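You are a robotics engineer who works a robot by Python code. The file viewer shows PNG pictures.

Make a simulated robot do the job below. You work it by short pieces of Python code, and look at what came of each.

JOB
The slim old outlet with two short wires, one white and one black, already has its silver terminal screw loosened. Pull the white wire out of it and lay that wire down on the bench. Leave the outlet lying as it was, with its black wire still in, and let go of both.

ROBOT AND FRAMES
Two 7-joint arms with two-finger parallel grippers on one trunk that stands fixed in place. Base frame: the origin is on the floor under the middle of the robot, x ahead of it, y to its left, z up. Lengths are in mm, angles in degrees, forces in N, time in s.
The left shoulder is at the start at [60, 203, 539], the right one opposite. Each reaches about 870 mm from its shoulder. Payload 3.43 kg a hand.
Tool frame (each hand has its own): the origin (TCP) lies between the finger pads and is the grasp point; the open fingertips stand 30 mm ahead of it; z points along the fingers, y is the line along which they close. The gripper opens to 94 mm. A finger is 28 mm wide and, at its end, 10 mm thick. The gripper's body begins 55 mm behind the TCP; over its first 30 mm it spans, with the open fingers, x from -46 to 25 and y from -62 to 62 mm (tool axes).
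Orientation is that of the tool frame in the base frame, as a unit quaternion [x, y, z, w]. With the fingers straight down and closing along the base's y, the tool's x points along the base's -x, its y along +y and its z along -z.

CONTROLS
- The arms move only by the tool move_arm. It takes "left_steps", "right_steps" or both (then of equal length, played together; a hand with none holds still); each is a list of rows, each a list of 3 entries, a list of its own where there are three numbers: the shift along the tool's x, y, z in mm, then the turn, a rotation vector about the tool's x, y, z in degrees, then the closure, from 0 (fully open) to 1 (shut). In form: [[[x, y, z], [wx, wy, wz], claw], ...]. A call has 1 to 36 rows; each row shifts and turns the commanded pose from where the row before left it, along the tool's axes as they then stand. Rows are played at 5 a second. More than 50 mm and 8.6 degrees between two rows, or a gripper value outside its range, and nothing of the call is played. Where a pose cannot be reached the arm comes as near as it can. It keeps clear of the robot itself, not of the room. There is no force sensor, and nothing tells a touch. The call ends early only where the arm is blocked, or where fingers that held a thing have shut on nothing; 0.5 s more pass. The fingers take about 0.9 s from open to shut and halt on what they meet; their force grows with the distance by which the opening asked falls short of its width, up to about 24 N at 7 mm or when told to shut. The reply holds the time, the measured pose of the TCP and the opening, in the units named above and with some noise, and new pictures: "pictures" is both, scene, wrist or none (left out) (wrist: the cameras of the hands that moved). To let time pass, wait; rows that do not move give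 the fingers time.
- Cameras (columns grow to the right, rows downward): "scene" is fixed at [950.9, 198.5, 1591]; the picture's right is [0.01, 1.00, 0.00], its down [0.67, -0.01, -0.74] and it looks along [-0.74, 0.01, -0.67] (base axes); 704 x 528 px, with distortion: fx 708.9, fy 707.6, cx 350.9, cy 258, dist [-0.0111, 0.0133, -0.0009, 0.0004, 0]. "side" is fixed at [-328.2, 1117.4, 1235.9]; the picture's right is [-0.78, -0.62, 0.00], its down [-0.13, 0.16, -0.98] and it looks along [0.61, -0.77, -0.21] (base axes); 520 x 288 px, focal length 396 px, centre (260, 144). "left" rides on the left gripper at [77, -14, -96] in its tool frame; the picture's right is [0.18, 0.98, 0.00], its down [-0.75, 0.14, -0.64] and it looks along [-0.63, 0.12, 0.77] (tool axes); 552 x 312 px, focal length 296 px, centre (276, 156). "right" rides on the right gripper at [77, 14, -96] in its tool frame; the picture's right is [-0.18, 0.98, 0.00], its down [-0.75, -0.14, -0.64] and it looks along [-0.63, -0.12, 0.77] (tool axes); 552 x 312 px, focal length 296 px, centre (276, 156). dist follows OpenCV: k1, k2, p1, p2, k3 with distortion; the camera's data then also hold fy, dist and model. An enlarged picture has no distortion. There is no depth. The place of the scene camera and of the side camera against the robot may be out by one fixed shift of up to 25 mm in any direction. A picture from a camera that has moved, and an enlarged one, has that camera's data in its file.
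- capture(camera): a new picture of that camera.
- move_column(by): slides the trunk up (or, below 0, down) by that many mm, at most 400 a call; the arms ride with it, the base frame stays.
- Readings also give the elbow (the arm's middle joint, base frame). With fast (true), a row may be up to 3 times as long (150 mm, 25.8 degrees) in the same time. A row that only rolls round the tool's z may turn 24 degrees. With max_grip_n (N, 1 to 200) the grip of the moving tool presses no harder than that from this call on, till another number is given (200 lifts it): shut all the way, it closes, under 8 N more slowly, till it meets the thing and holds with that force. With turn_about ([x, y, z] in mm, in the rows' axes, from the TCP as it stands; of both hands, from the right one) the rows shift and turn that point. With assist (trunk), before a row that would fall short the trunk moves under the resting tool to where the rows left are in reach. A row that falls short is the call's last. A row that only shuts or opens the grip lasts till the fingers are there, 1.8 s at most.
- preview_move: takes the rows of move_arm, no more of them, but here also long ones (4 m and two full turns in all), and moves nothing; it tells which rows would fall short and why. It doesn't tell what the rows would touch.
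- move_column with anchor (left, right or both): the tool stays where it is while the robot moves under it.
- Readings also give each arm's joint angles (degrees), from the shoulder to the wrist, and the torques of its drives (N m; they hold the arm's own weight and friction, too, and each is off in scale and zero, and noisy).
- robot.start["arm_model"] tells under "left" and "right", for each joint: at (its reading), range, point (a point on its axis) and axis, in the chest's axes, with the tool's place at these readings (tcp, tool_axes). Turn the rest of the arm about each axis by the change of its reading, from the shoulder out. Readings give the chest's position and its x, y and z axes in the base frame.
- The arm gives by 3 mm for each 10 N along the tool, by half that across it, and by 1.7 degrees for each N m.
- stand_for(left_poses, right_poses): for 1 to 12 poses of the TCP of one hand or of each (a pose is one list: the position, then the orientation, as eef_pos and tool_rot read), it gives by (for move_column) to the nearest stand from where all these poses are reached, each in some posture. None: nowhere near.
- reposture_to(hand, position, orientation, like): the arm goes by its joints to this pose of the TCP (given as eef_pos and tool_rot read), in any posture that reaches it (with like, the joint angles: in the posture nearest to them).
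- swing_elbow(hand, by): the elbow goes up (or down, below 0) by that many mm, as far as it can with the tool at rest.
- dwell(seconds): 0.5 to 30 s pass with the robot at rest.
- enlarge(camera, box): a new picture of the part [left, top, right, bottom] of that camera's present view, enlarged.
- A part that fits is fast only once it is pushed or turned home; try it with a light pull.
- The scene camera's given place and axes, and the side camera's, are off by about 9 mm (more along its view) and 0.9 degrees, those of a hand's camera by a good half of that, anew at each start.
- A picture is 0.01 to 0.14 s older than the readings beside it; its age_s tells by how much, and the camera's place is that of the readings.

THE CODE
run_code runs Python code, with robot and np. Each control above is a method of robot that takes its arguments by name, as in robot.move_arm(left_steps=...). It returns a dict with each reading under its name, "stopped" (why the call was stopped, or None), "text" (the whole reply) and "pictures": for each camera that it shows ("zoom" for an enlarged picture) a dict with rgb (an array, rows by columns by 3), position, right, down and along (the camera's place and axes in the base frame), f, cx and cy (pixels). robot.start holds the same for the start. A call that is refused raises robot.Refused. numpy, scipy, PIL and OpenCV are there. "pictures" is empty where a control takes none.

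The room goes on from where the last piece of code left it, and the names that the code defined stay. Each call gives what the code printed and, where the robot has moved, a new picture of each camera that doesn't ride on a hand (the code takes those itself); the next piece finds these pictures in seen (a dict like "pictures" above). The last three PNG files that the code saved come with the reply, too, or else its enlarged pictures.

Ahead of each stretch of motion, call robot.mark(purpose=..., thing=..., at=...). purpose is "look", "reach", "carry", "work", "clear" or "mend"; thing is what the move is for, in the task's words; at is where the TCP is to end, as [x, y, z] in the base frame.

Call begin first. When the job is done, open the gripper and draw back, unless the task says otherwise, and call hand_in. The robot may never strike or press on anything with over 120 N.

Request:
begin()

```text
The code runs in /workdir/runs/start0.
t: 0.0
left_eef_pos: [424.4, 202.5, 723.1]
left_tool_rot: [-0.001, 1.0, 0.0, -0.001]
left_finger_gap: 94.2
left_joint angles: [-20.8, 5.6, -0.6, 85.5, -18.8, 95.8, 19.5]
left_joint torques: [-2.93, -5.13, 3.59, -7.45, 0.06, 0.03, -0.1]
left_elbow: [127.1, 298.9, 865.3]
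right_eef_pos: [319.9, -202.9, 725.7]
right_tool_rot: [-0.001, 1.0, 0.0, -0.001]
right_finger_gap: 94.0
right_joint angles: [-29.2, -10.6, -1.3, 102.6, -18.0, 97.3, 27.0]
right_joint torques: [-1.53, -2.46, 3.39, -5.16, 0.07, 0.03, 0.0]
right_elbow: [35.6, -335.5, 856.9]
trunk travel left (down, up): [-94.0, 156.0]
chest position: [1.2, -0.7, 537.4]
chest axes: [[1.0, 0.0, -0.0015], [0.0, 1.0, 0.0001], [0.0015, -0.0001, 1.0]]
at 0 s; pictures: scene, side
```

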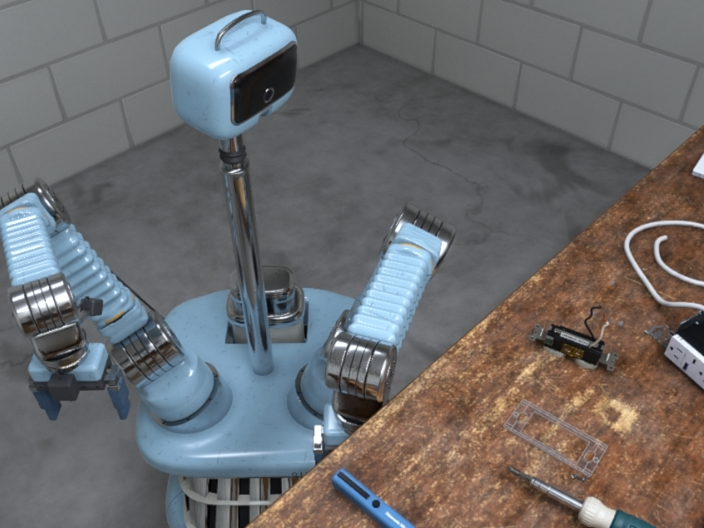

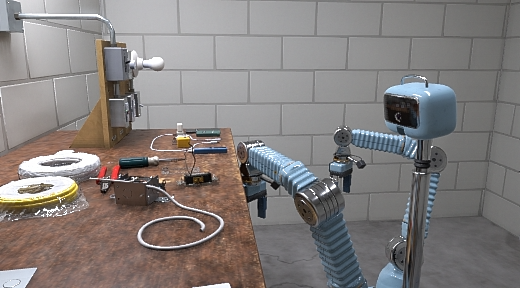

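```python
print(robot.start.keys())
print(robot.start['text'])
import json
print(robot.start['arm_model'])
for k,p in robot.start['pictures'].items():
    print(k,{a:b for a,b in p.items() if a!='rgb'})
z1=robot.enlarge(camera='scene',box=[515,285,632,385])
z2=robot.enlarge(camera='side',box=[160,140,240,200])
print(z1['text'])
print({a:b for a,b in z1['pictures']['zoom'].items() if a!='rgb'},z1['pictures']['zoom']['rgb'].shape)
print({a:b for a,b in z2['pictures']['zoom'].items() if a!='rgb'},z2['pictures']['zoom']['rgb'].shape)
```

```text
dict_keys(['stopped', 'text', 't', 'left_eef_pos', 'left_tool_rot', 'left_finger_gap', 'left_joint angles', 'left_joint torques', 'left_elbow', 'right_eef_pos', 'right_tool_rot', 'right_finger_gap', 'right_joint angles', 'right_joint torques', 'right_elbow', 'trunk travel left (down, up)', 'chest position', 'chest axes', 'pictures', 'arm_model'])
t: 0.0
left_eef_pos: [424.4, 202.5, 723.1]
left_tool_rot: [-0.001, 1.0, 0.0, -0.001]
left_finger_gap: 94.2
left_joint angles: [-20.8, 5.6, -0.6, 85.5, -18.8, 95.8, 19.5]
left_joint torques: [-2.93, -5.13, 3.59, -7.45, 0.06, 0.03, -0.1]
left_elbow: [127.1, 298.9, 865.3]
right_eef_pos: [319.9, -202.9, 725.7]
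right_tool_rot: [-0.001, 1.0, 0.0, -0.001]
right_finger_gap: 94.0
right_joint angles: [-29.2, -10.6, -1.3, 102.6, -18.0, 97.3, 27.0]
right_joint torques: [-1.53, -2.46, 3.39, -5.16, 0.07, 0.03, 0.0]
right_elbow: [35.6, -335.5, 856.9]
trunk travel left (down, up): [-94.0, 156.0]
chest position: [1.2, -0.7, 537.4]
chest axes: [[1.0, 0.0, -0.0015], [0.0, 1.0, 0.0001], [0.0015, -0.0001, 1.0]]
{'left': {'at': [-20.82, 5.62, -0.56, 85.45, -18.82, 95.78, 19.48], 'range': [[-129.0, 129.0], [-84.0, 118.0], [-147.0, 147.0], [2.0, 147.0], [-164.0, 164.0], [-115.0, 115.0], [-172.0, 172.0]], 'point': [[59.4, 147.3, -150.9], [59.2, 202.9, 1.1], [68.5, 234.6, 98.6], [124.2, 295.7, 327.1], [219.9, 274.3, 371.9], [421.9, 202.9, 394.0], [422.1, 202.9, 324.0]], 'axis': [[-0.0014, 0.343, 0.9394], [0.3559, 0.878, -0.32], [-0.0902, -0.3086, -0.9469], [0.3469, 0.8815, -0.3203], [-0.9378, 0.3317, -0.1026], [0.3335, 0.9428, 0.0006], [-0.002, 0.0001, 1.0]], 'slides': [False, False, False, False, False, False, False], 'tcp': [422.3, 202.9, 189.0], 'tool_axes': [[-1.0, 0.0, -0.002], [0.0, 1.0, -0.0001], [0.002, -0.0001, -1.0]]}, 'right': {'at': [-29.24, -10.62, -1.32, 102.64, -18.04, 97.3, 26.99], 'range': [[-129.0, 129.0], [-84.0, 118.0], [-147.0, 147.0], [2.0, 147.0], [-164.0, 164.0], [-115.0, 115.0], [-172.0, 172.0]], 'point': [[59.4, -147.3, -150.9], [59.2, -202.8, 1.2], [42.5, -246.2, 93.0], [35.3, -334.0, 319.5], [125.9, -300.2, 367.0], [316.0, -202.8, 394.7], [316.2, -202.8, 324.7]], 'axis': [[0.0014, 0.3428, -0.9394], [-0.4889, 0.8197, 0.2984], [-0.1621, -0.4215, 0.8922], [-0.469, 0.8284, 0.3062], [0.8826, 0.4522, 0.1286], [-0.4558, 0.8901, -0.0011], [0.0019, -0.0002, -1.0]], 'slides': [False, False, False, False, False, False, False], 'tcp': [316.4, -202.8, 189.7], 'tool_axes': [[-1.0, -0.0022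, -0.0019], [-0.0022, 1.0, -0.0002], [0.0019, -0.0002, -1.0]]}}
scene {'position': array([ 950.9,  198.5, 1591. ]), 'right': array([0.008, 1.   , 0.   ]), 'down': array([ 0.6686, -0.0054, -0.7436]), 'along': array([-0.7436,  0.006 , -0.6686]), 'f': 708.9, 'cx': 350.9, 'cy': 258.0, 'fy': 707.6, 'dist': array([-0.0111,  0.0133, -0.0009,  0.0004,  0.    ]), 'model': 'radial', 'age_s': 0.122}
right {'position': array([ 242.9, -189.4,  822.1]), 'right': array([ 1.811e-01,  9.835e-01, -5.000e-04]), 'down': array([ 0.7549, -0.1387,  0.6411]), 'along': array([ 0.6305, -0.1164, -0.7675]), 'f': 296.1, 'cx': 276.0, 'cy': 156.0, 'age_s': 0.112}
left {'position': array([347.8, 188.5, 822.1]), 'right': array([-0.1852,  0.9827, -0.    ]), 'down': array([0.7537, 0.142 , 0.6417]), 'along': array([ 0.6306,  0.1188, -0.767 ]), 'f': 296.1, 'cx': 276.0, 'cy': 156.0, 'age_s': 0.12}
side {'position': array([-328.2, 1117.4, 1235.9]), 'right': array([-0.7845, -0.6202,  0.    ]), 'down': array([-0.1301,  0.1646, -0.9777]), 'along': array([ 0.6064, -0.767 , -0.2098]), 'f': 395.6, 'cx': 260.0, 'cy': 144.0, 'age_s': 0.096}
5.22 times; it has an f, cx and cy of its own
{'position': array([ 950.9,  198.5, 1591. ]), 'right': array([0.008, 1.   , 0.   ]), 'down': array([ 0.6686, -0.0054, -0.7436]), 'along': array([-0.7436,  0.006 , -0.6686]), 'f': 3702.6, 'cx': -812.0, 'cy': -141.6, 'age_s': 0.122} (525, 704, 3)
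{'position': array([-328.2, 1117.4, 1235.9]), 'right': array([-0.7845, -0.6202,  0.    ]), 'down': array([-0.1301,  0.1646, -0.9777]), 'along': array([ 0.6064, -0.767 , -0.2098]), 'f': 1899.1, 'cx': 548.0, 'cy': 19.2, 'age_s': 0.096} (288, 520, 3)
at 0 s; pictures: 002_zoom.png, 003_zoom.png
```

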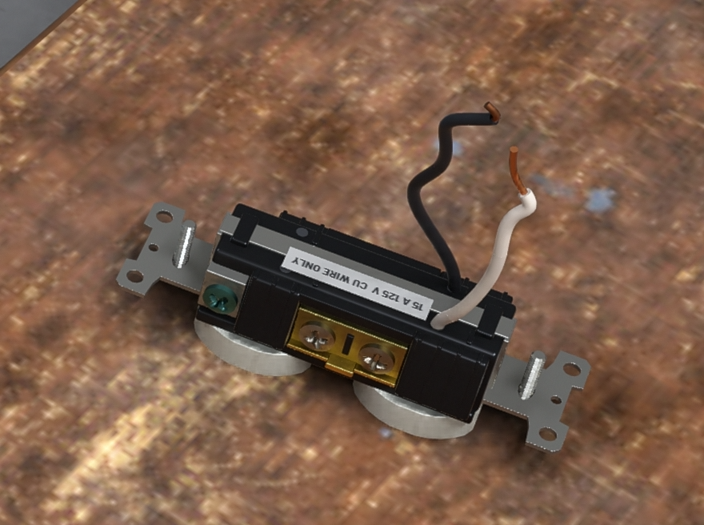

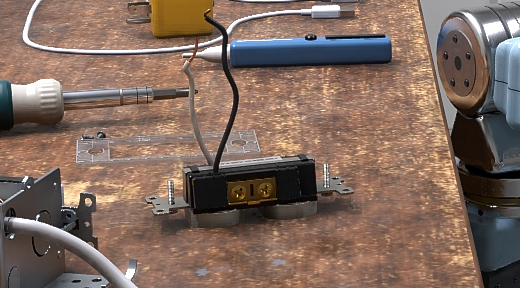

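```python
from PIL import Image
def ray(p,u,v):
    x=(u-p['cx'])/p['f']; y=(v-p['cy'])/p.get('fy',p['f'])
    if 'dist' in p:
        import cv2
        K=np.array([[p['f'],0,p['cx']],[0,p['fy'],p['cy']],[0,0,1]])
        x,y=cv2.undistortPoints(np.array([[[u,v]]],float),K,np.array(p['dist']))[0,0]
    d=np.array(p['along'])+x*np.array(p['right'])+y*np.array(p['down'])
    return np.array(p['position'],float),d/np.linalg.norm(d)
def tri(*rs):
    A=np.zeros((3,3));b=np.zeros(3)
    for o,d in rs:
        M=np.eye(3)-np.outer(d,d);A+=M;b+=M@o
    X=np.linalg.solve(A,b)
    return X,[float(np.linalg.norm(np.cross(X-o,d))) for o,d in rs]
def onz(p,u,v,z):
    o,d=ray(p,u,v);return o+d*(z-o[2])/d[2]
def proj(p,X):
    d=np.array(X,float)-p['position'];z=d@p['along']
    return np.array([p['cx']+p['f']*(d@p['right'])/z,p['cy']+p.get('fy',p['f'])*(d@p['down'])/z])
np.set_printoptions(precision=1,suppress=True)
S=z1['pictures']['zoom'];D=z2['pictures']['zoom']
for n,a,b in [('white base',(438,323),(211,168)),('black base',(456,292),(216,175)),('white ins end',(526,193),(189,64)),('white tip',(513,148),(196,41)),('black ins end',(492,118),(209,17)),('screwR top',(538,355),(171,181)),('screwL top',(189,225),(327,164))]:
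    print(n,*tri(ray(S,*a),ray(D,*b)))
z3=robot.enlarge(camera='side',box=[60,100,300,230])
z4=robot.enlarge(camera='scene',box=[400,200,704,528])
z5=robot.enlarge(camera='side',box=[170,140,230,190])
for k in ['left','right']:
    Image.fromarray(robot.start['pictures'][k]['rgb']).save(k+'0.png')
Image.fromarray(z3['pictures']['zoom']['rgb']).resize((1040,576),Image.LANCZOS).save('z3.png')
```

```text
white base [398.8 484.  952.9] [2.4777833316872666, 2.4777833316873012]
black base [388.7 490.4 952.4] [3.01922411677795, 3.0192241167781217]
white ins end [ 409.2  487.5 1007.5] [2.8701196055029214, 2.870119605502988]
white tip [ 407.4  482.9 1019.2] [2.2745351014226602, 2.2745351014224657]
black ins end [ 407.9  474.7 1030. ] [3.517070397034777, 3.517070397034721]
screwR top [405.7 505.3 949.8] [2.618966115868592, 2.618966115868727]
screwL top [364.4 434.8 949.5] [3.3098864089644304, 3.309886408964398]
at 0 s; pictures: left0.png, right0.png, z3.png
```

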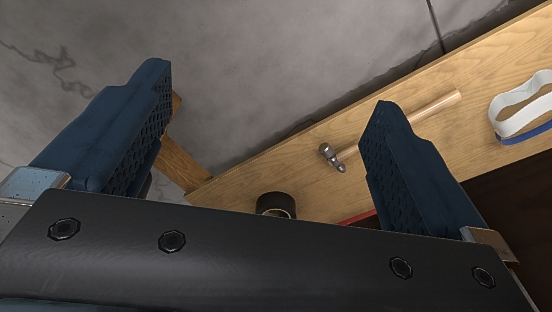

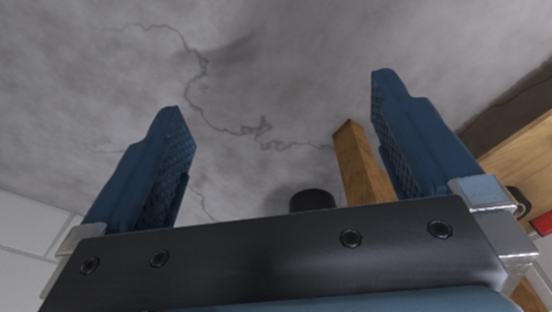

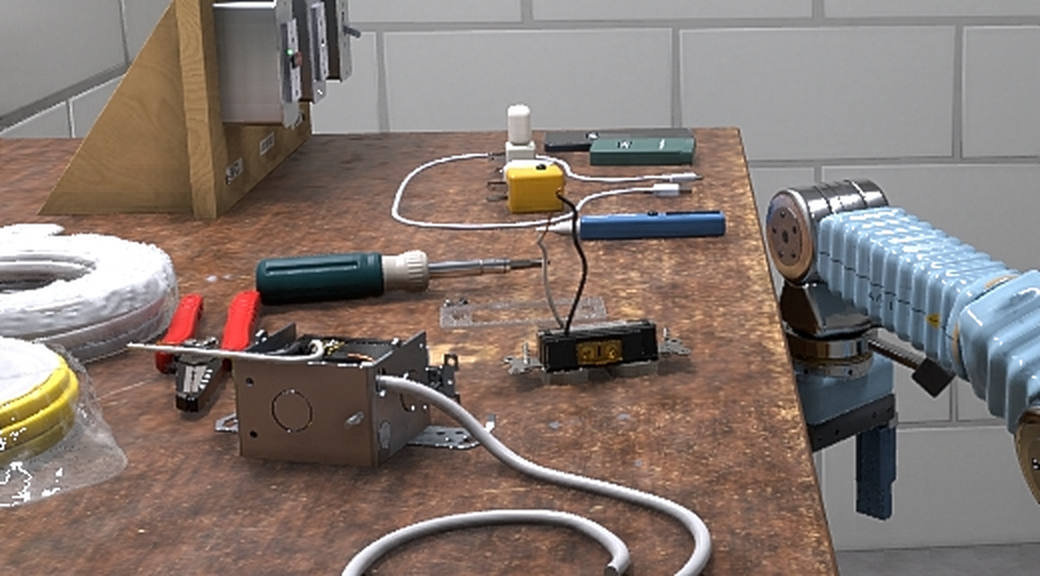

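```python
Image.fromarray(z4['pictures']['zoom']['rgb']).resize((1056,792),Image.LANCZOS).save('z4.png')
print(z4['pictures']['zoom']['rgb'].shape)
Image.fromarray(z5['pictures']['zoom']['rgb']).resize((1560,864),Image.LANCZOS).save('z5.png')
Image.fromarray(S['rgb']).resize((1408,1050),Image.LANCZOS).save('z1.png')
SC=robot.start['pictures']['scene'];SD=robot.start['pictures']['side']
for z in [915,920,925,930]:
    print(z,[onz(SC,*p,z) for p in [(246,527),(704,126)]],[onz(SD,*p,z) for p in [(231,128),(265,287)]])
for n,p in [('pen',(338,475)),('driver tip',(508,467)),('driver handle',(600,515)),('plate1',(523,400)),('plate2',(607,445)),('plate3',(590,478)),('plate4',(503,425)),('box',(665,355)),('cable',(627,240)),('cable',(660,300))]:
    print(n,onz(SC,*p,925))
```

```text
(525, 704, 3)
915 [array([603. ,  95.9, 915. ]), array([-151.8,  843.6,  915. ])] [array([ 933.1, -255.1,  915. ]), array([-15.1, 709.8, 915. ])]
920 [array([605.6,  96.7, 920. ]), array([-143.6,  838.8,  920. ])] [array([ 913.4, -233.7,  920. ]), array([-20. , 716.2, 920. ])]
925 [array([608.2,  97.5, 925. ]), array([-135.5,  834. ,  925. ])] [array([ 893.7, -212.3,  925. ]), array([-24.9, 722.5, 925. ])]
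930 [array([610.7,  98.2, 930. ]), array([-127.3,  829.3,  930. ])] [array([ 874.1, -190.9,  930. ]), array([-29.8, 728.9, 930. ])]
pen [551.2 188.2 925. ]
driver tip [543.3 368.1 925. ]
driver handle [598.4 451.  925. ]
plate1 [456.5 400.3 925. ]
plate2 [517.3 480.4 925. ]
plate3 [557.1 451.6 925. ]
plate4 [490.4 371.6 925. ]
box [390.9 586.4 925. ]
cable [174.6 604.3 925. ]
cable [296.7 611.6 925. ]
at 0 s; pictures: z4.png, z5.png, z1.png
```

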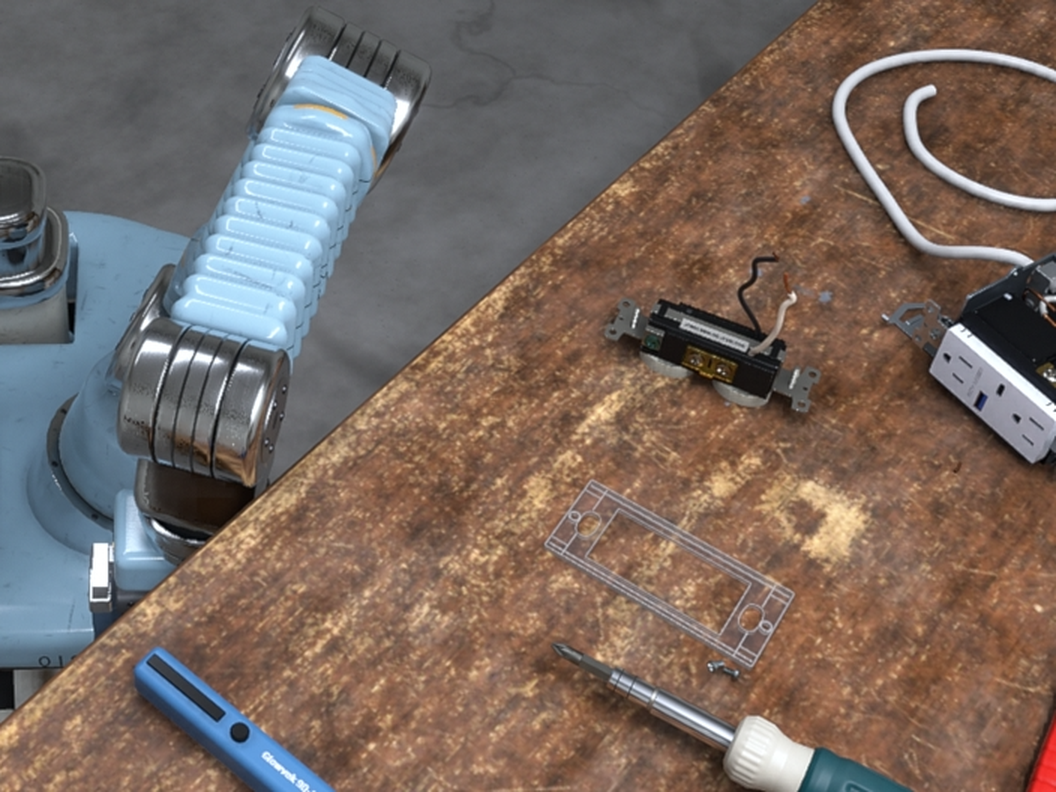

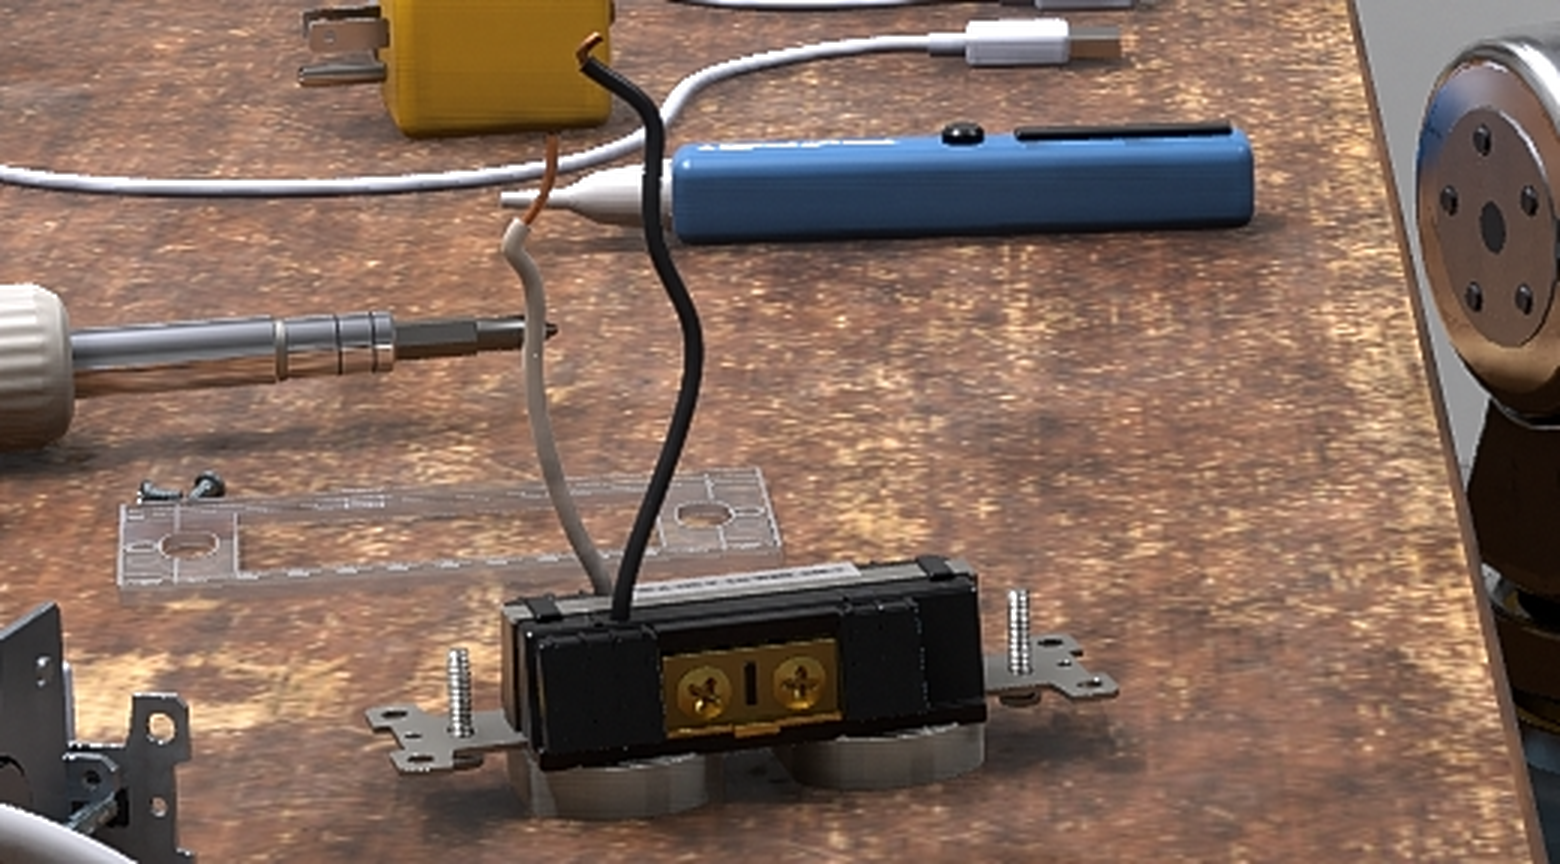

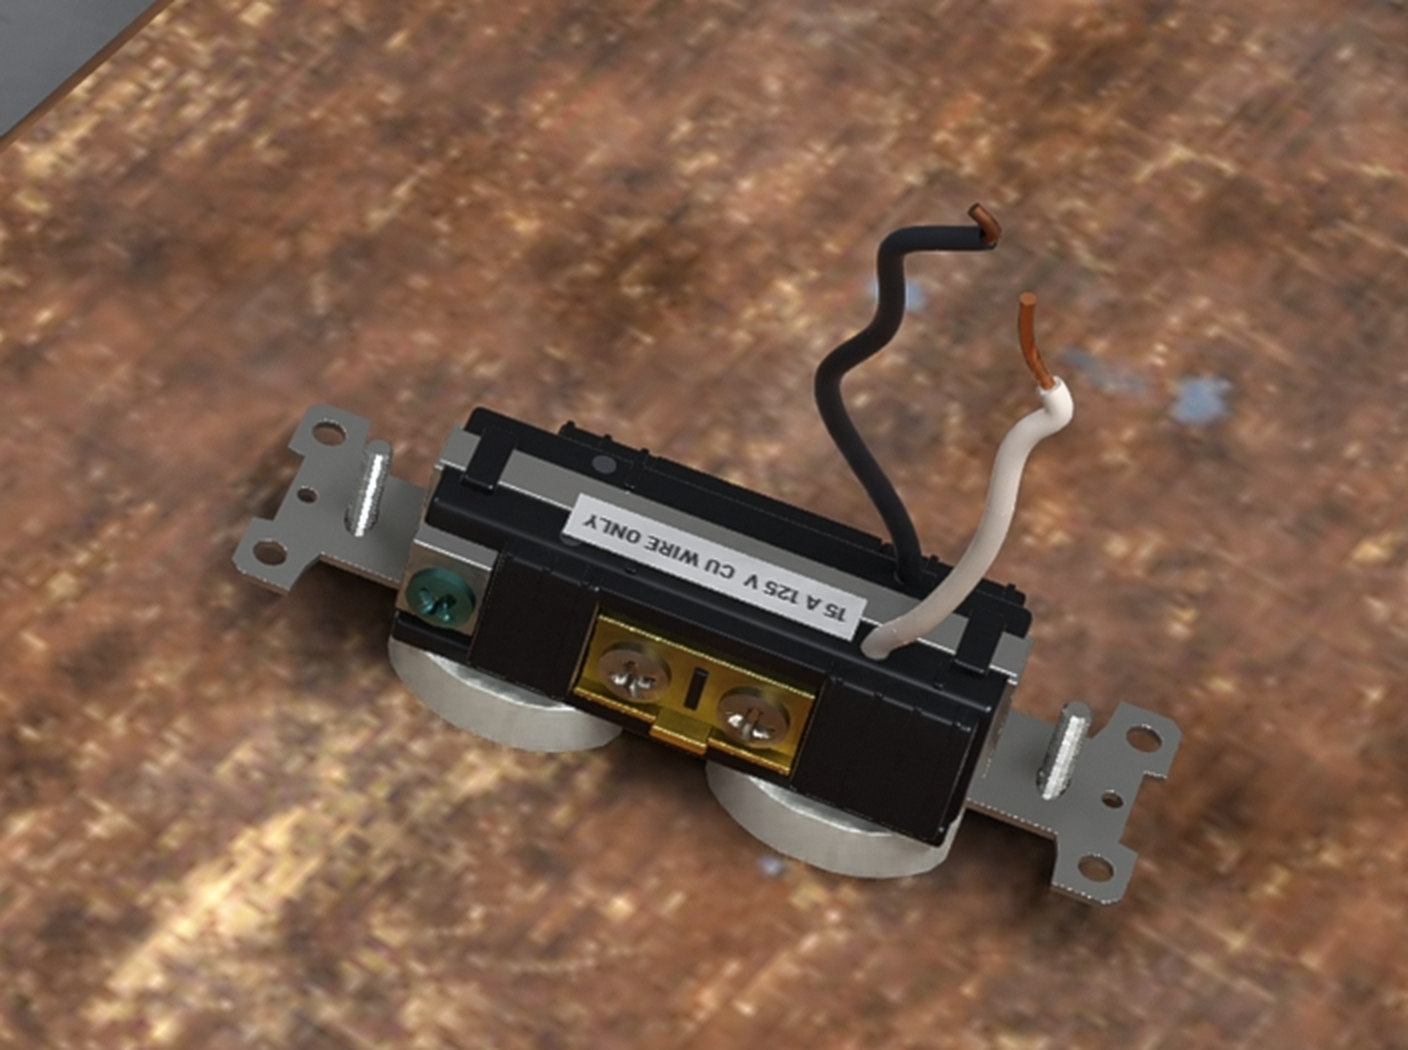

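```python
a=robot.enlarge(camera='scene',box=[10,285,150,430])
b=robot.enlarge(camera='side',box=[315,140,385,200])
c=robot.enlarge(camera='side',box=[225,165,305,225])
A1=a['pictures']['zoom'];B1=b['pictures']['zoom'];C1=c['pictures']['zoom']
from scipy.spatial.transform import Rotation as Rot
from PIL import ImageDraw
def overlay(p,pts,name,s=2,lines=()):
    im=Image.fromarray(p['rgb']);im=im.resize((int(im.width*s),int(im.height*s)),Image.LANCZOS);d=ImageDraw.Draw(im)
    for X in pts:
        u,v=proj(p,X)*s;d.ellipse([u-2,v-2,u+2,v+2],fill=(255,0,0))
    for L in lines:
        d.line([tuple(proj(p,X)*s) for X in L],fill=(0,255,0))
    im.save(name)
def toolpts(r,h):
    R=Rot.from_quat(r[h+'_tool_rot']).as_matrix();P=np.array(r[h+'_eef_pos']);g=r[h+'_finger_gap']/2
    return [P+R@np.array([x,s*(g+t),z]) for s in(-1,1) for x,t,z in [(0,0,30),(0,10,30),(14,0,0),(-14,0,0),(14,0,-30),(-14,0,-30)]]+[P+R@np.array([x,y,-55]) for x in(-46,25) for y in (-62,62)]
overlay(A1,toolpts(robot.start,'right'),'a.png');overlay(B1,toolpts(robot.start,'right'),'b.png',3);overlay(C1,toolpts(robot.start,'left'),'c.png',3)
```

```text
at 0 s; pictures: a.png, b.png, c.png
```

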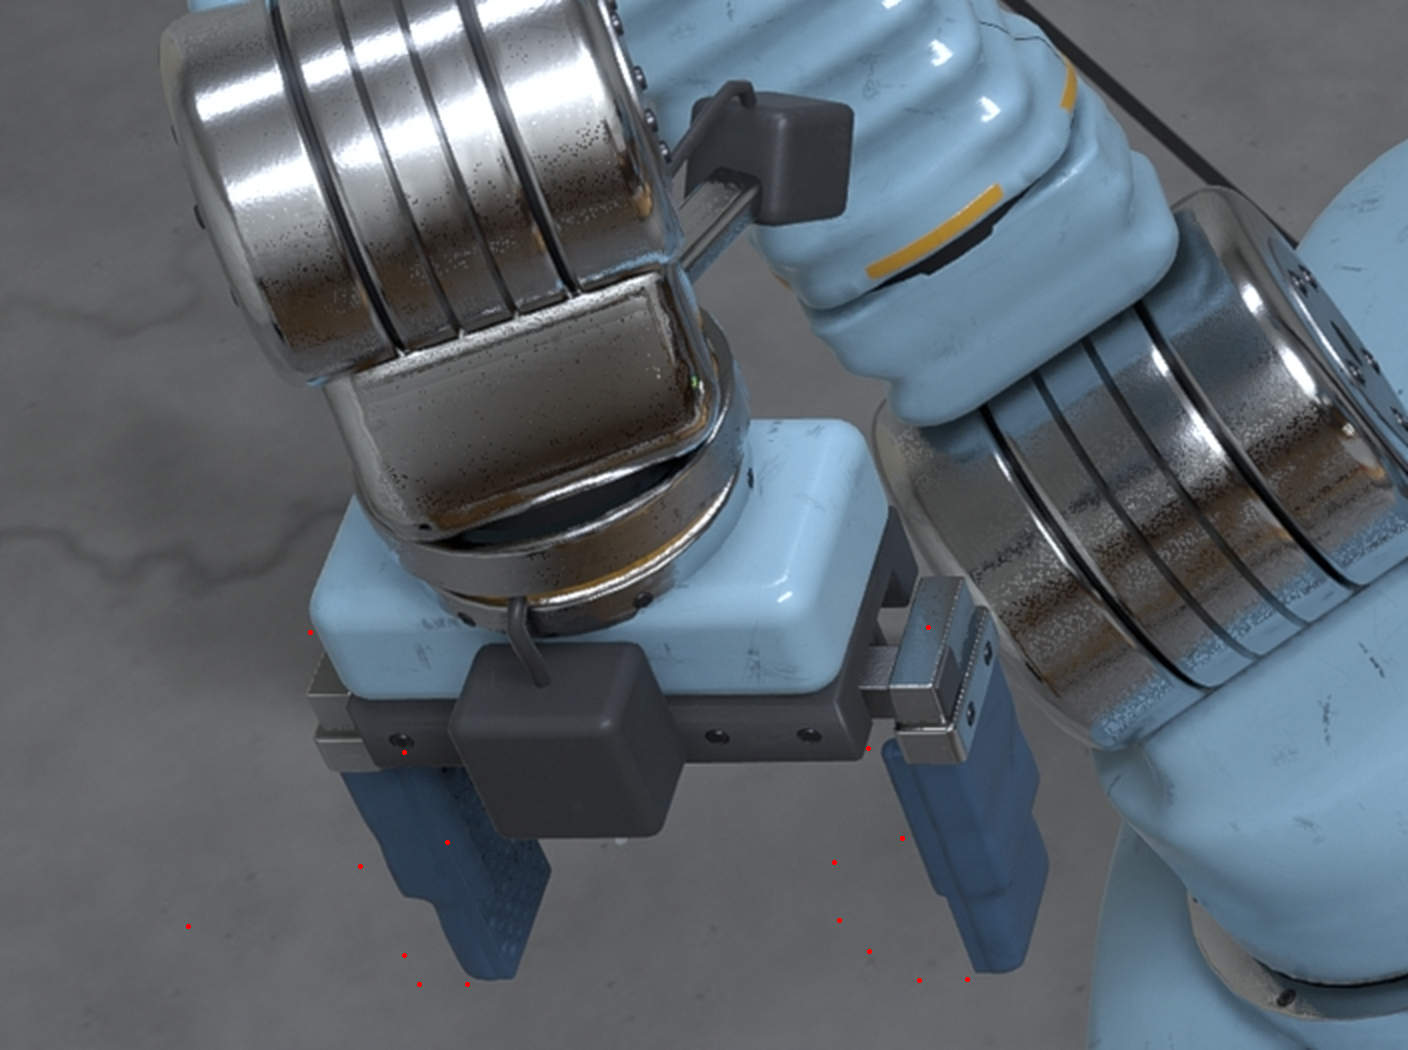

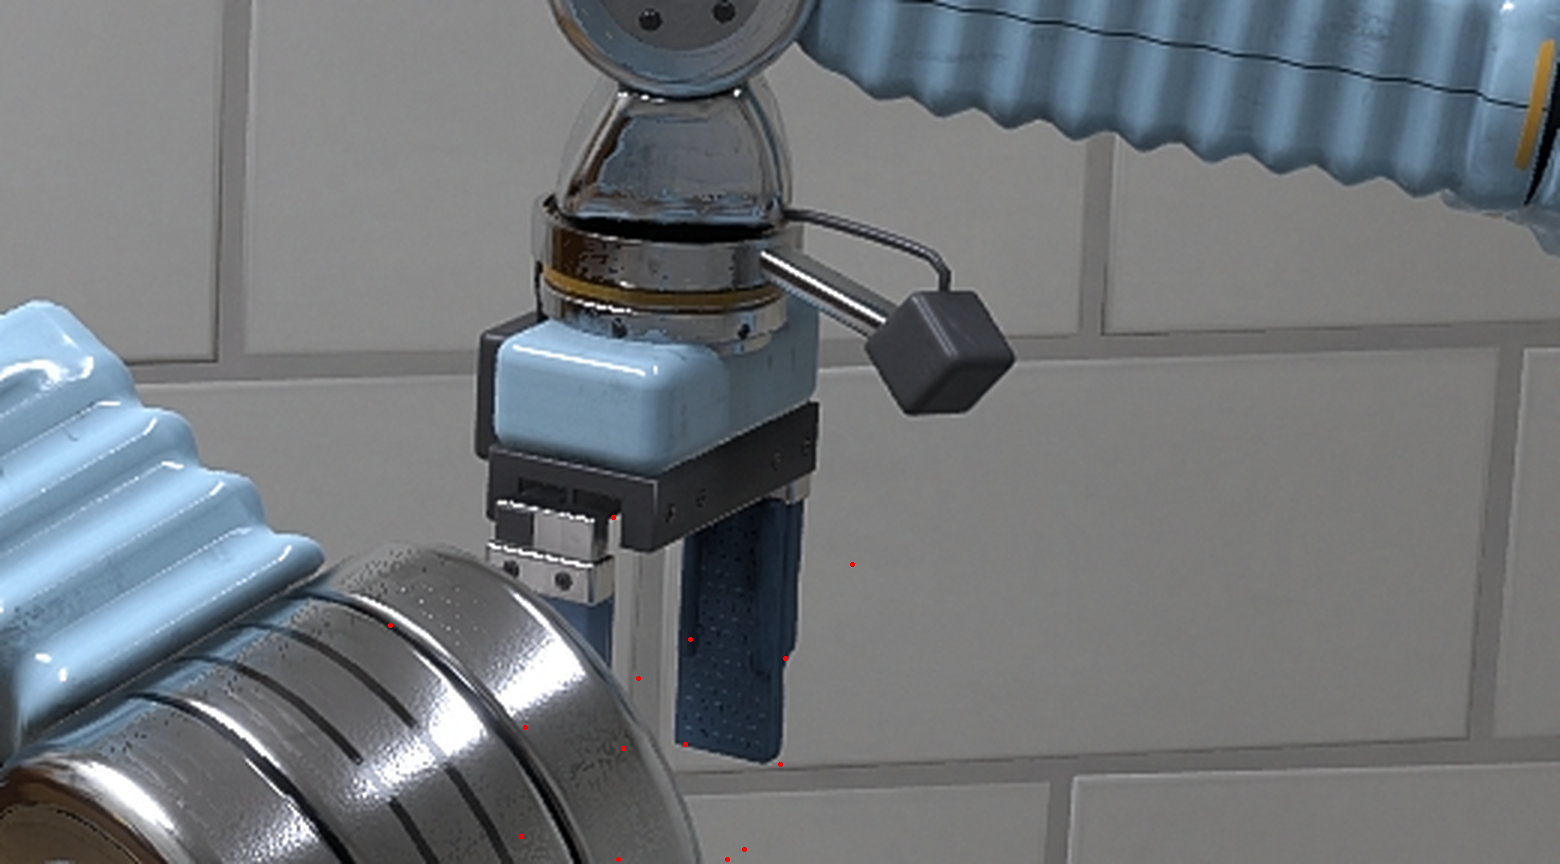

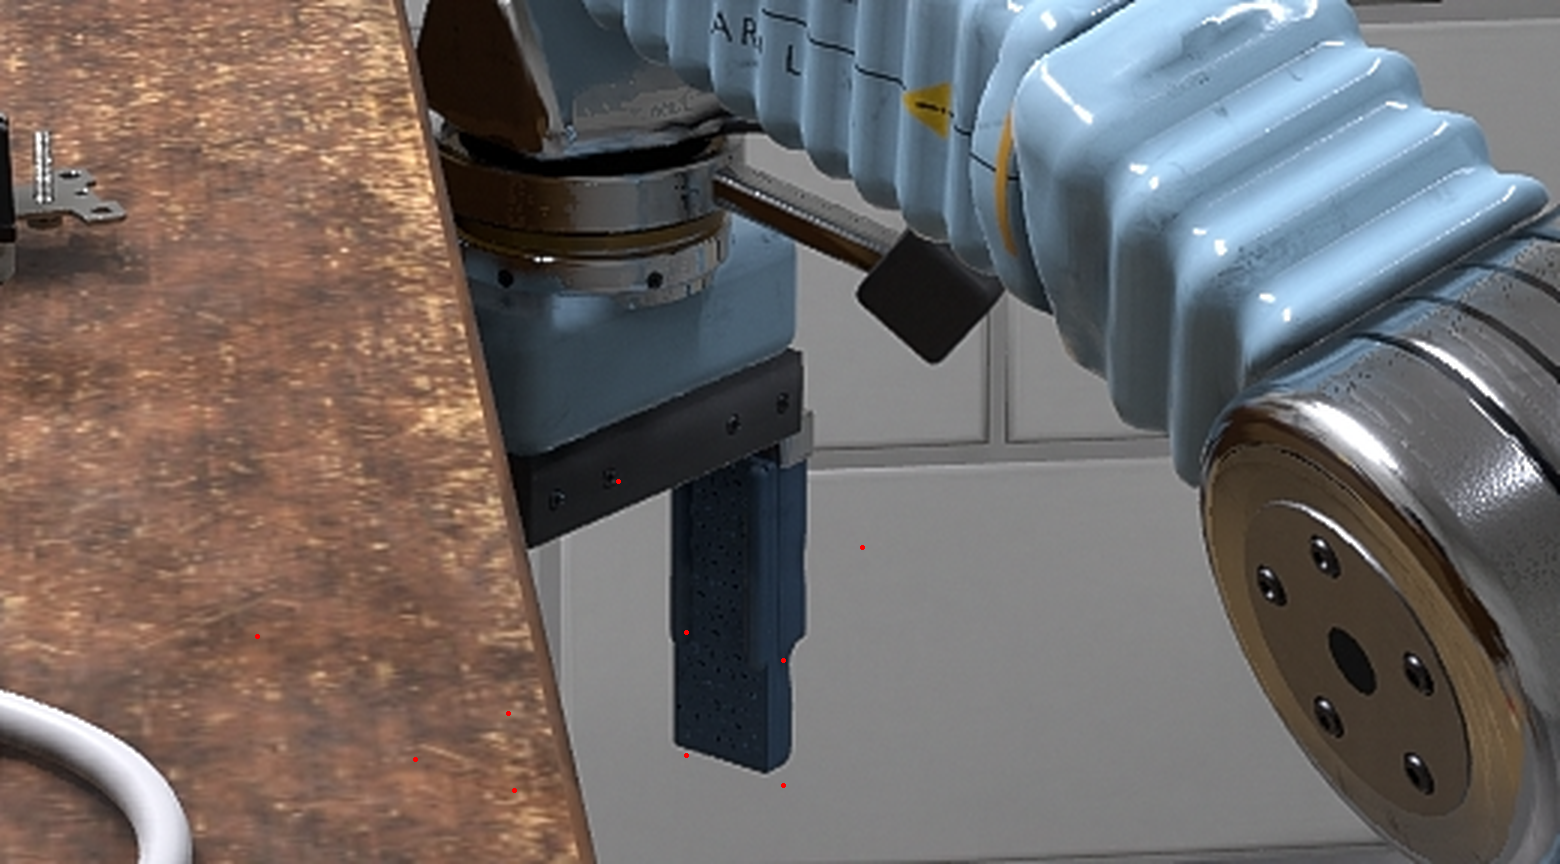

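```python
for h in ['left','right']:
    p=robot.start['pictures'][h]
    r=robot.start
    R=Rot.from_quat(r[h+'_tool_rot']).as_matrix();P=np.array(r[h+'_eef_pos']);g=r[h+'_finger_gap']/2
    pts=[P+R@np.array([x,s*(g+t),z]) for s in(-1,1) for x,t,z in [(14,0,30),(-14,0,30),(14,10,30),(14,0,0),(-14,0,0),(14,0,-30),(-14,0,-30)]]+[P+R@np.array([25,y,-55]) for y in(-55,0,55)]
    overlay(p,pts,h+'_o.png',3)
```

```text
at 0 s; pictures: left_o.png, right_o.png
```

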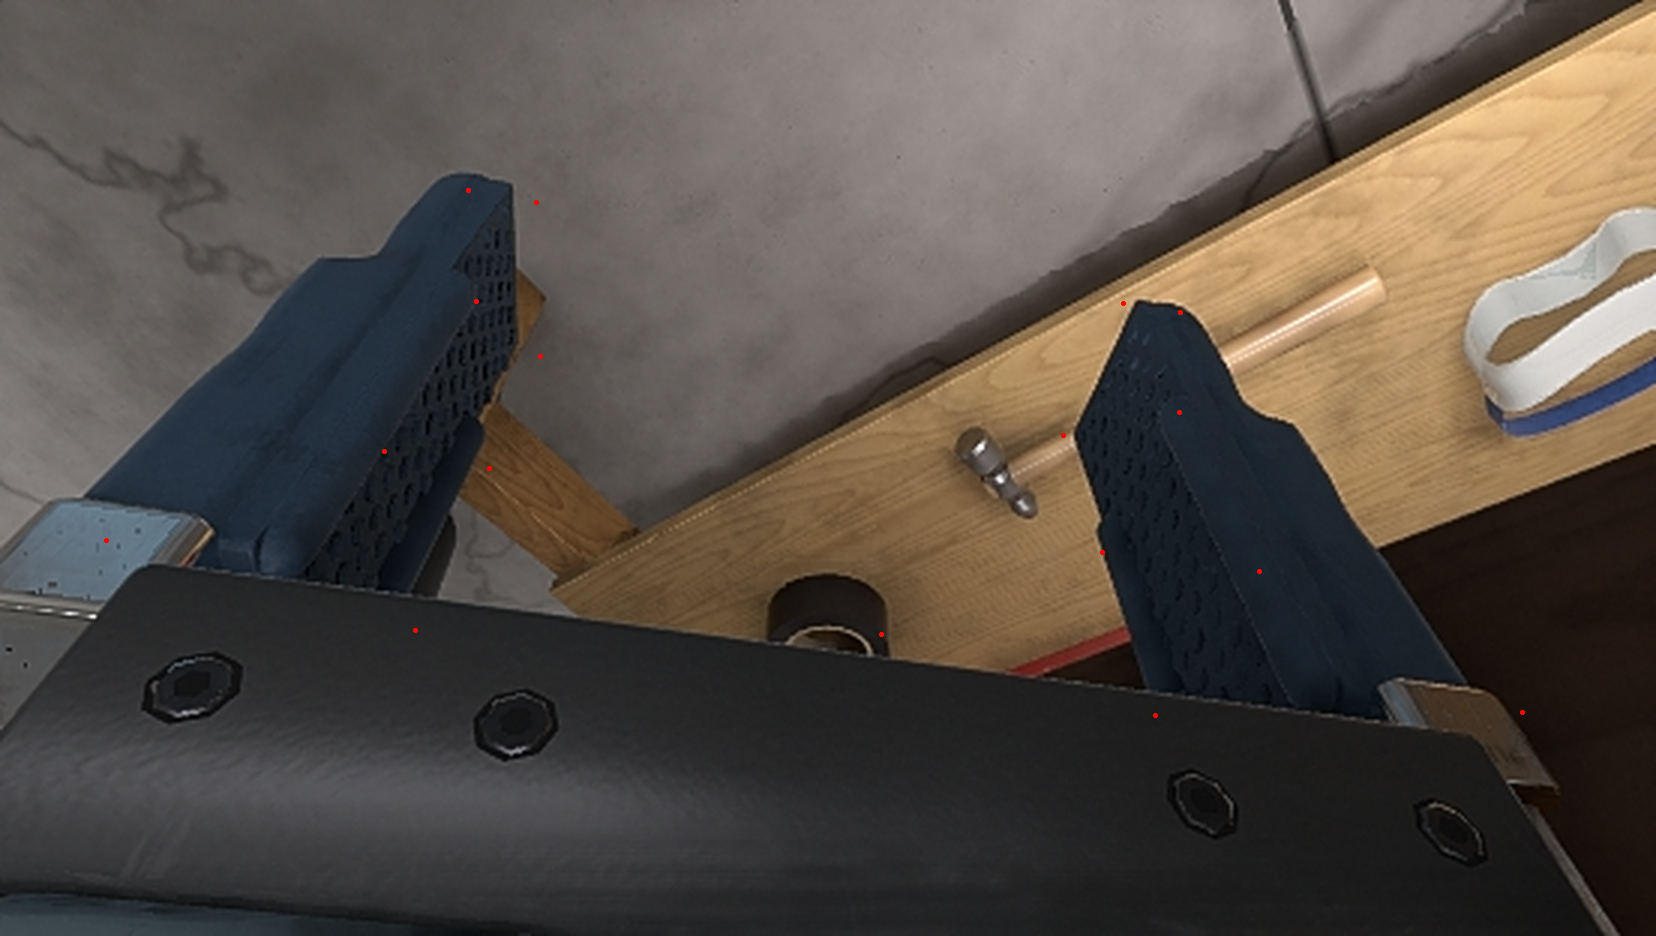

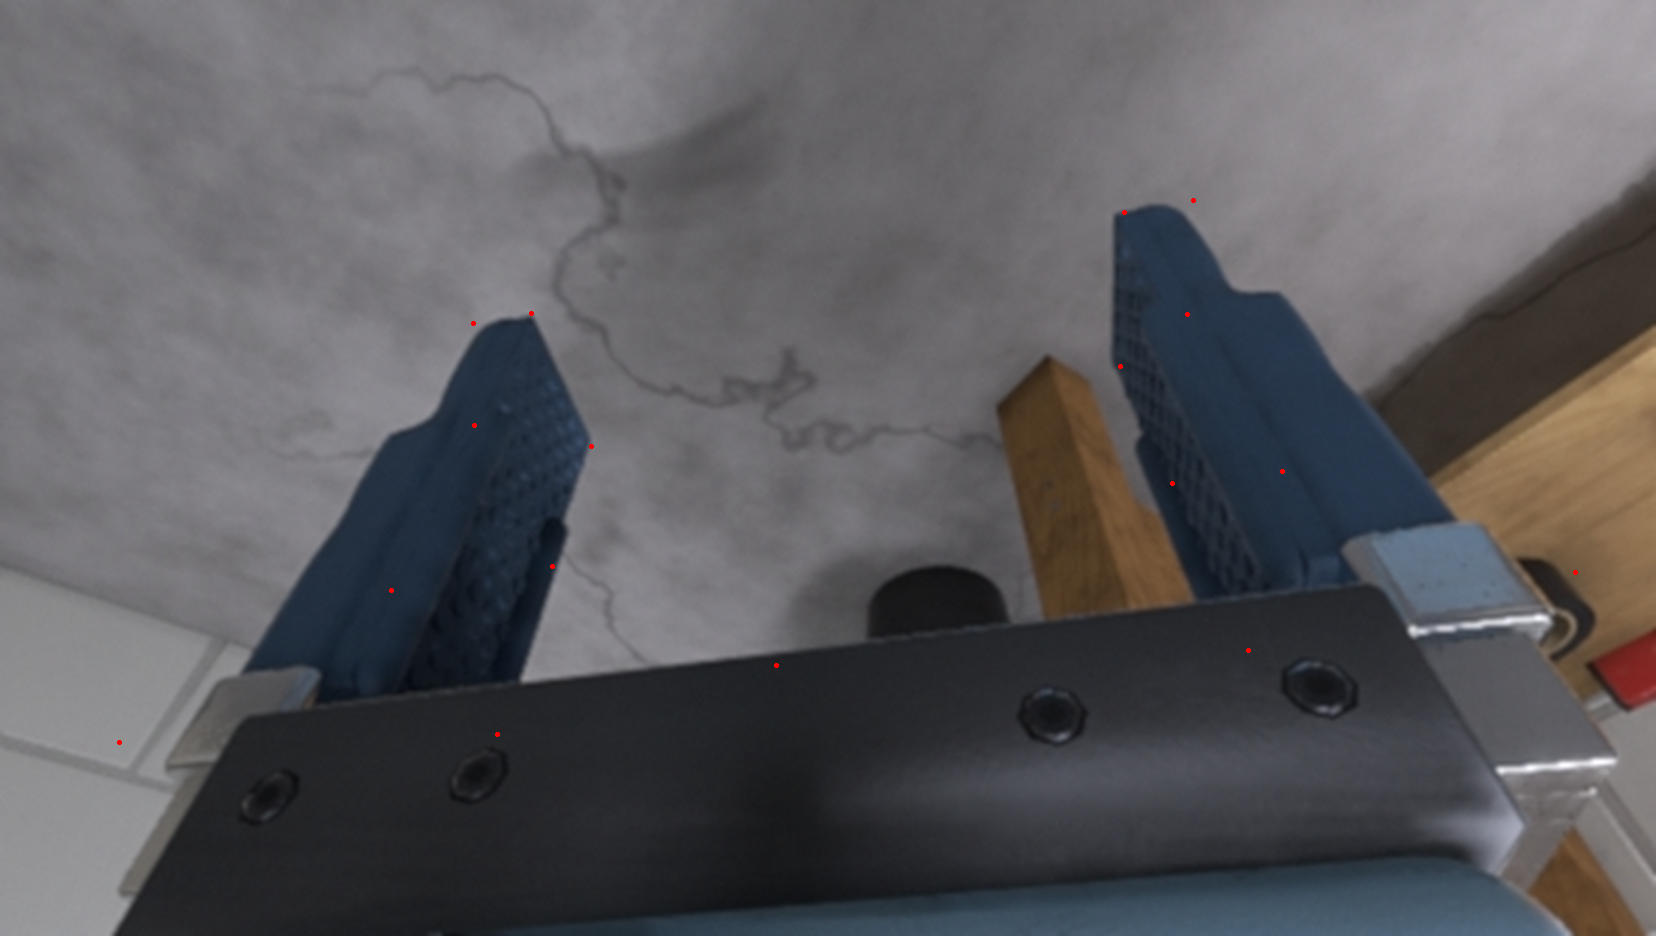

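```python
from scipy.optimize import least_squares
Z5=z5['pictures']['zoom'];Z4=z4['pictures']['zoom']
def tp(r,h,x,s,z,t=0):
    R=Rot.from_quat(r[h+'_tool_rot']).as_matrix();P=np.array(r[h+'_eef_pos']);g=r[h+'_finger_gap']/2
    return P+R@np.array([x,s*(g+t),z])
r0=robot.start
known=[('scene',A1,np.array((514,977))/2,tp(r0,'right',-14,-1,30)),('scene',A1,np.array((551,871))/2,tp(r0,'right',14,-1,30)),('scene',A1,np.array((975,970))/2,tp(r0,'right',-14,1,30)),
('side',B1,np.array((676,742))/3,tp(r0,'right',-14,-1,30)),('side',B1,np.array((765,762))/3,tp(r0,'right',14,-1,30)),
('side',C1,np.array((675,745))/3,tp(r0,'left',-14,-1,30)),('side',C1,np.array((768,772))/3,tp(r0,'left',14,-1,30))]
sh={'wtip':((1027,297),(553,137)),'wins':((1052,386),(520,226)),'btip':((975,208),(597,37)),'bbase':((910,582),(620,620)),'sR':((1077,708),(458,651)),'sL':((380,446),(1018,592)),
'eRm':((1143,738),(420,759)),'eRp':((1095,868),(394,714)),'eLm':((330,432),(1091,684)),'eLp':((269,551),(1051,641)),'cR':((1112,798),(413,736)),'cL':((307,494),(1064,662))}
shared={k:[('scene',S,np.array(a)/2),('side',Z5,np.array(b)/3)] for k,(a,b) in sh.items()}
for k,a,b in [('dtip',(555,648),(556,329)),('ph1',(589,526),(705,515)),('ph2',(752,620),(188,544)),('pen',(239,732),(963,130))]:
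    shared[k]=[('scene',Z4,np.array(a)/[1.5,792/525]),('side',Z5,np.array(b)/3)]
def corr(p,c):
    q=dict(p);R=Rot.from_rotvec(np.radians(c[3:6])).as_matrix()
    q['position']=p['position']+c[:3]
    for k in['right','down','along']:q[k]=R@p[k]
    return q
def fitfixed():
    names=list(shared)
    X0=np.concatenate([tri(*[ray(p,*uv) for c,p,uv in shared[n]])[0] for n in names])
    def un(x):return {'scene':np.r_[x[:3]+x[3:6],x[6:9]],'side':np.r_[x[:3]+x[9:12],x[12:15]]}
    def f(x):
        C=un(x);res=[x[:3]/12,x[3:6]/5,x[6:9]/.5,x[9:12]/5,x[12:15]/.5]
        for c,p,uv,X in known:
            q=corr(p,C[c]);res.append((proj(q,X)-uv)/q['f']*np.linalg.norm(X-q['position'])/0.8)
        for i,n in enumerate(names):
            X=x[15+3*i:18+3*i]
            for c,p,uv in shared[n]:
                q=corr(p,C[c]);res.append((proj(q,X)-uv)/q['f']*np.linalg.norm(X-q['position'])/0.4)
        return np.concatenate(res)
    s=least_squares(f,np.r_[np.zeros(15),X0])
    cov=np.linalg.inv(s.jac.T@s.jac)
    print(s.cost,s.x[:15],np.sqrt(np.diag(cov))[15:18])
    return un(s.x),{n:s.x[15+3*i:18+3*i] for i,n in enumerate(names)}
CC,PT=fitfixed()
for k,v in PT.items():print(k,v)
def curve(pa,ca,pb,cb):
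    cb=np.array(cb,float);t=np.linspace(0,len(cb)-1,600);B=np.c_[np.interp(t,range(len(cb)),cb[:,0]),np.interp(t,range(len(cb)),cb[:,1])]
    out=[]
    for uv in ca:
        ra=ray(pa,*uv);T=[tri(ra,ray(pb,*q)) for q in B];i=np.argmin([e[1][0] for e in T]);out.append(T[i][0])
    return np.array(out)
wS=np.array([(875,648),(905,630),(940,600),(975,563),(998,520),(1006,475),(1018,440),(1040,422),(1060,405),(1052,386),(1032,350),(1027,297)])/2
wD=np.array([(607,600),(598,575),(572,530),(552,470),(538,400),(534,340),(533,290),(522,262),(512,246),(520,226),(545,195),(553,160),(553,137)])/3
bS=np.array([(910,582),(903,535),(880,490),(848,440),(828,395),(835,365),(865,345),(888,315),(890,275),(897,245),(930,238),(985,237),(975,208)])/2
bD=np.array([(620,620),(628,570),(655,500),(680,430),(692,360),(685,305),(662,260),(652,210),(654,140),(645,108),(620,85),(588,62),(597,37)])/3
def wires():
    a=corr(S,CC['scene']);b=corr(Z5,CC['side'])
    return curve(a,wS,b,wD),curve(a,bS,b,bD)
W,Bk=wires();print(W);print(Bk)
O=(PT['eRm']+PT['eRp']+PT['eLm']+PT['eLp'])/4;u=PT['eRm']+PT['eRp']-PT['eLm']-PT['eLp'];print(O,u/2,np.degrees(np.arctan2(u[1],u[0])))
for z in [895,900,905]:
    print(z,[onz(corr(SC,CC['scene']),*p,z) for p in [(246,527),(704,126)]],[onz(corr(SD,CC['side']),*p,z) for p in [(231,128),(265,287)]])
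```

```text
14.708780429829655 [  1.8  -6.4 -19.5   4.6  -5.9   0.9  -0.6  -0.1  -0.4  -4.3   4.8  -4.3
  -0.    0.6   0.2] [2.4 2.  2.1]
wtip [410.2 474.8 987.8]
wins [411.8 480.  975.3]
btip [ 409.7  466.3 1001.3]
bbase [391.5 481.8 920.3]
sR [407.7 497.8 916.3]
sL [365.8 426.6 916.8]
eRm [402.3 509.9 904.2]
eRp [421.3 498.8 904.2]
eLm [352.5 425.4 904.8]
eLp [371.7 414.1 905. ]
cR [411.2 503.7 904.2]
cL [362.7 420.5 905. ]
dtip [556.8 349.8 909.3]
ph1 [484.9 380.9 896.1]
ph2 [536.9 445.  895.8]
pen [596.8 210.2 914.6]
[[401.4 475.4 920.2]
 [437.7 459.1 965.7]
 [405.4 478.9 933. ]
 [406.  481.  940. ]
 [399.7 485.5 940. ]
 [417.7 475.  967.7]
 [380.5 494.9 932.1]
 [406.8 482.6 964.2]
 [402.  486.8 961.7]
 [411.9 479.9 975.6]
 [410.  477.4 979.3]
 [410.2 474.9 987.9]]
[[391.5 481.9 920.3]
 [391.2 479.6 928.1]
 [391.1 475.3 935.8]
 [391.6 469.5 944.9]
 [409.4 456.9 972.1]
 [396.3 463.1 962.7]
 [398.8 464.5 968.5]
 [397.  466.9 971.4]
 [409.2 459.6 990.7]
 [401.2 463.5 986.9]
 [379.8 477.5 965.5]
 [368.9 489.4 954.1]
 [370.1 486.5 960.2]]
[386.9 462.  904.6] [49.7 84.6 -0.7] 59.56228898290807
895 [array([608.5,  79. , 895. ]), array([-129. ,  826.2,  895. ])] [array([ 869.7, -186.1,  895. ]), array([-26.2, 717.6, 895. ])]
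900 [array([611. ,  79.8, 900. ]), array([-121. ,  821.5,  900. ])] [array([ 850.8, -165.6,  900. ]), array([-31. , 723.9, 900. ])]
905 [array([613.6,  80.6, 905. ]), array([-113. ,  816.7,  905. ])] [array([ 831.9, -145.1,  905. ]), array([-35.8, 730.2, 905. ])]
at 0 s; pictures: none, as the robot has not moved
```

```python
from scipy.spatial.transform import Slerp, RotationSpline
from scipy.interpolate import CubicSpline, PchipInterpolator
def ori(az,pitch):
    a,t=np.radians([az,pitch]);z=np.array([np.cos(t)*np.cos(a),np.cos(t)*np.sin(a),-np.sin(t)]);y=np.array([-np.sin(a),np.cos(a),0])
    return Rot.from_matrix(np.c_[np.cross(y,z),y,z])
def tip2tcp(tip,R,back=0):return np.array(tip,float)-R.apply([0,0,30+back])
U=np.array([np.cos(np.radians(59.6)),np.sin(np.radians(59.6)),0]);V=np.array([U[1],-U[0],0]);Zv=np.array([0,0,1.])
Rr=ori(59.6,30);Pr=tip2tcp(np.r_[O[:2],916]+9*U,Rr)
Rl=ori(-35,18);Pl=tip2tcp([409,479,960],Rl,-7)
Rp=ori(-35,98);Pp=tip2tcp([300,500,895],Rp)
L=lambda P,R:list(map(float,P))+list(map(float,R.as_quat()))
print(Pr,Pl,Pp)
print(robot.stand_for(right_poses=[L(Pr,Rr)])['text'])
print(robot.stand_for(left_poses=[L(Pl,Rl),L(Pl+[0,0,40],Rl),L(Pl-Rl.apply([0,0,60]),Rl),L(Pp,Rp)],right_poses=[L(Pr,Rr)])['text'])
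AM=robot.start['arm_model']
def fk(h,q,chest):
    m=AM[h];R=np.eye(3);t=np.zeros(3);pts=[]
    for i in range(7):
        p=np.array(m['point'][i]);pts.append(R@p+t)
        Ri=Rot.from_rotvec(np.array(m['axis'][i])*np.radians(q[i]-m['at'][i])).as_matrix()
        t=R@(p-Ri@p)+t;R=R@Ri
    return R@np.array(m['tcp'])+t+chest,Rot.from_matrix(R@np.array(m['tool_axes']).T),np.array(pts)+chest
def ik(h,P,R,q0,chest):
    lo,hi=np.array(AM[h]['range']).T
    def f(q):
        p,r,_=fk(h,q,chest);return np.r_[p-P,(r*R.inv()).as_rotvec()*300,(q-q0)*0.02]
    s=least_squares(f,np.clip(q0,lo+.1,hi-.1),bounds=(lo,hi));return s.x,np.linalg.norm(s.fun[:6])
ch=np.array([1.2,-.7,537.4+150])
for h,P,R in [('right',Pr,Rr),('left',Pl,Rl),('left',Pl-Rl.apply([0,0,60]),Rl),('left',Pp,Rp)]:
    q,e=ik(h,P,R,np.array(AM[h]['at']),ch);print(h,q,e,fk(h,q,ch)[2][[3,5]])
def pose(r,h):return np.array(r[h+'_eef_pos'],float),Rot.from_quat(r[h+'_tool_rot'])
def torows(P0,R0,Ps,Rs,cl):
    rows=[];cl=np.broadcast_to(cl,len(Ps))
    for P,R,c in zip(Ps,Rs,cl):
        rows.append([R0.inv().apply(P-P0).tolist(),np.degrees((R0.inv()*R).as_rotvec()).tolist(),float(c)]);P0,R0=P,R
    return rows
def path(way,n,ease=True):
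    Ps=np.array([w[0] for w in way],float);Rs=Rot.concatenate([w[1] for w in way])
    d=[max(np.linalg.norm(Ps[i+1]-Ps[i]),np.degrees((Rs[i].inv()*Rs[i+1]).magnitude())*5,1e-3) for i in range(len(Ps)-1)]
    k=np.r_[0,np.cumsum(d)];k/=k[-1]
    t=np.arange(1,n+1)/n
    if ease:t=0.4*t+0.6*(3*t*t-2*t**3)
    t=np.clip(t,0,1)
    RR=Slerp(k,Rs)(t)
    return PchipInterpolator(k,Ps)(t),[RR[i] for i in range(n)]
def mx(rows):return max(np.linalg.norm(r[0]) for r in rows),max(np.linalg.norm(r[1]) for r in rows)
P0,R0=pose(r0,'left')
Ps,Rs=path([(P0,R0),(P0+[-75,-35,10],R0)],5)
pv=robot.preview_move(left_steps=torows(P0,R0,Ps,Rs,0));print(pv)
```

```text
[378.3 447.4 931. ] [391.1 491.5 967.1] [303.4 497.6 924.7]
by: None
by: None
right [-65.9  58.    8.6  38.6 -27.8  44.2  15.9] 0.02549505988396572 [[ 181.9   12.6  928.7]
 [ 288.5  294.2 1033.5]]
left [-72.5 -52.1 -45.1  79.6 -27.1  73.  -36.4] 0.010064257473036728 [[   8.1  517.   819.7]
 [ 231.3  603.3 1030.5]]
left [-70.4 -52.3 -40.7  71.8 -26.5  82.5 -37.6] 0.009974738381296545 [[  -2.7  514.3  821.4]
 [ 184.6  636.  1049. ]]
left [ -4.4  -3.9 -24.3  69.3 -28.8 109.6 -64.7] 0.014152679516398514 [[  70.9  333.7 1007.4]
 [ 326.8  481.1 1127.7]]
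{'stopped': None, 'text': 'every row is in reach', 'every row is in reach': '', 'pictures': {}}
at 0 s; pictures: scene, side
```

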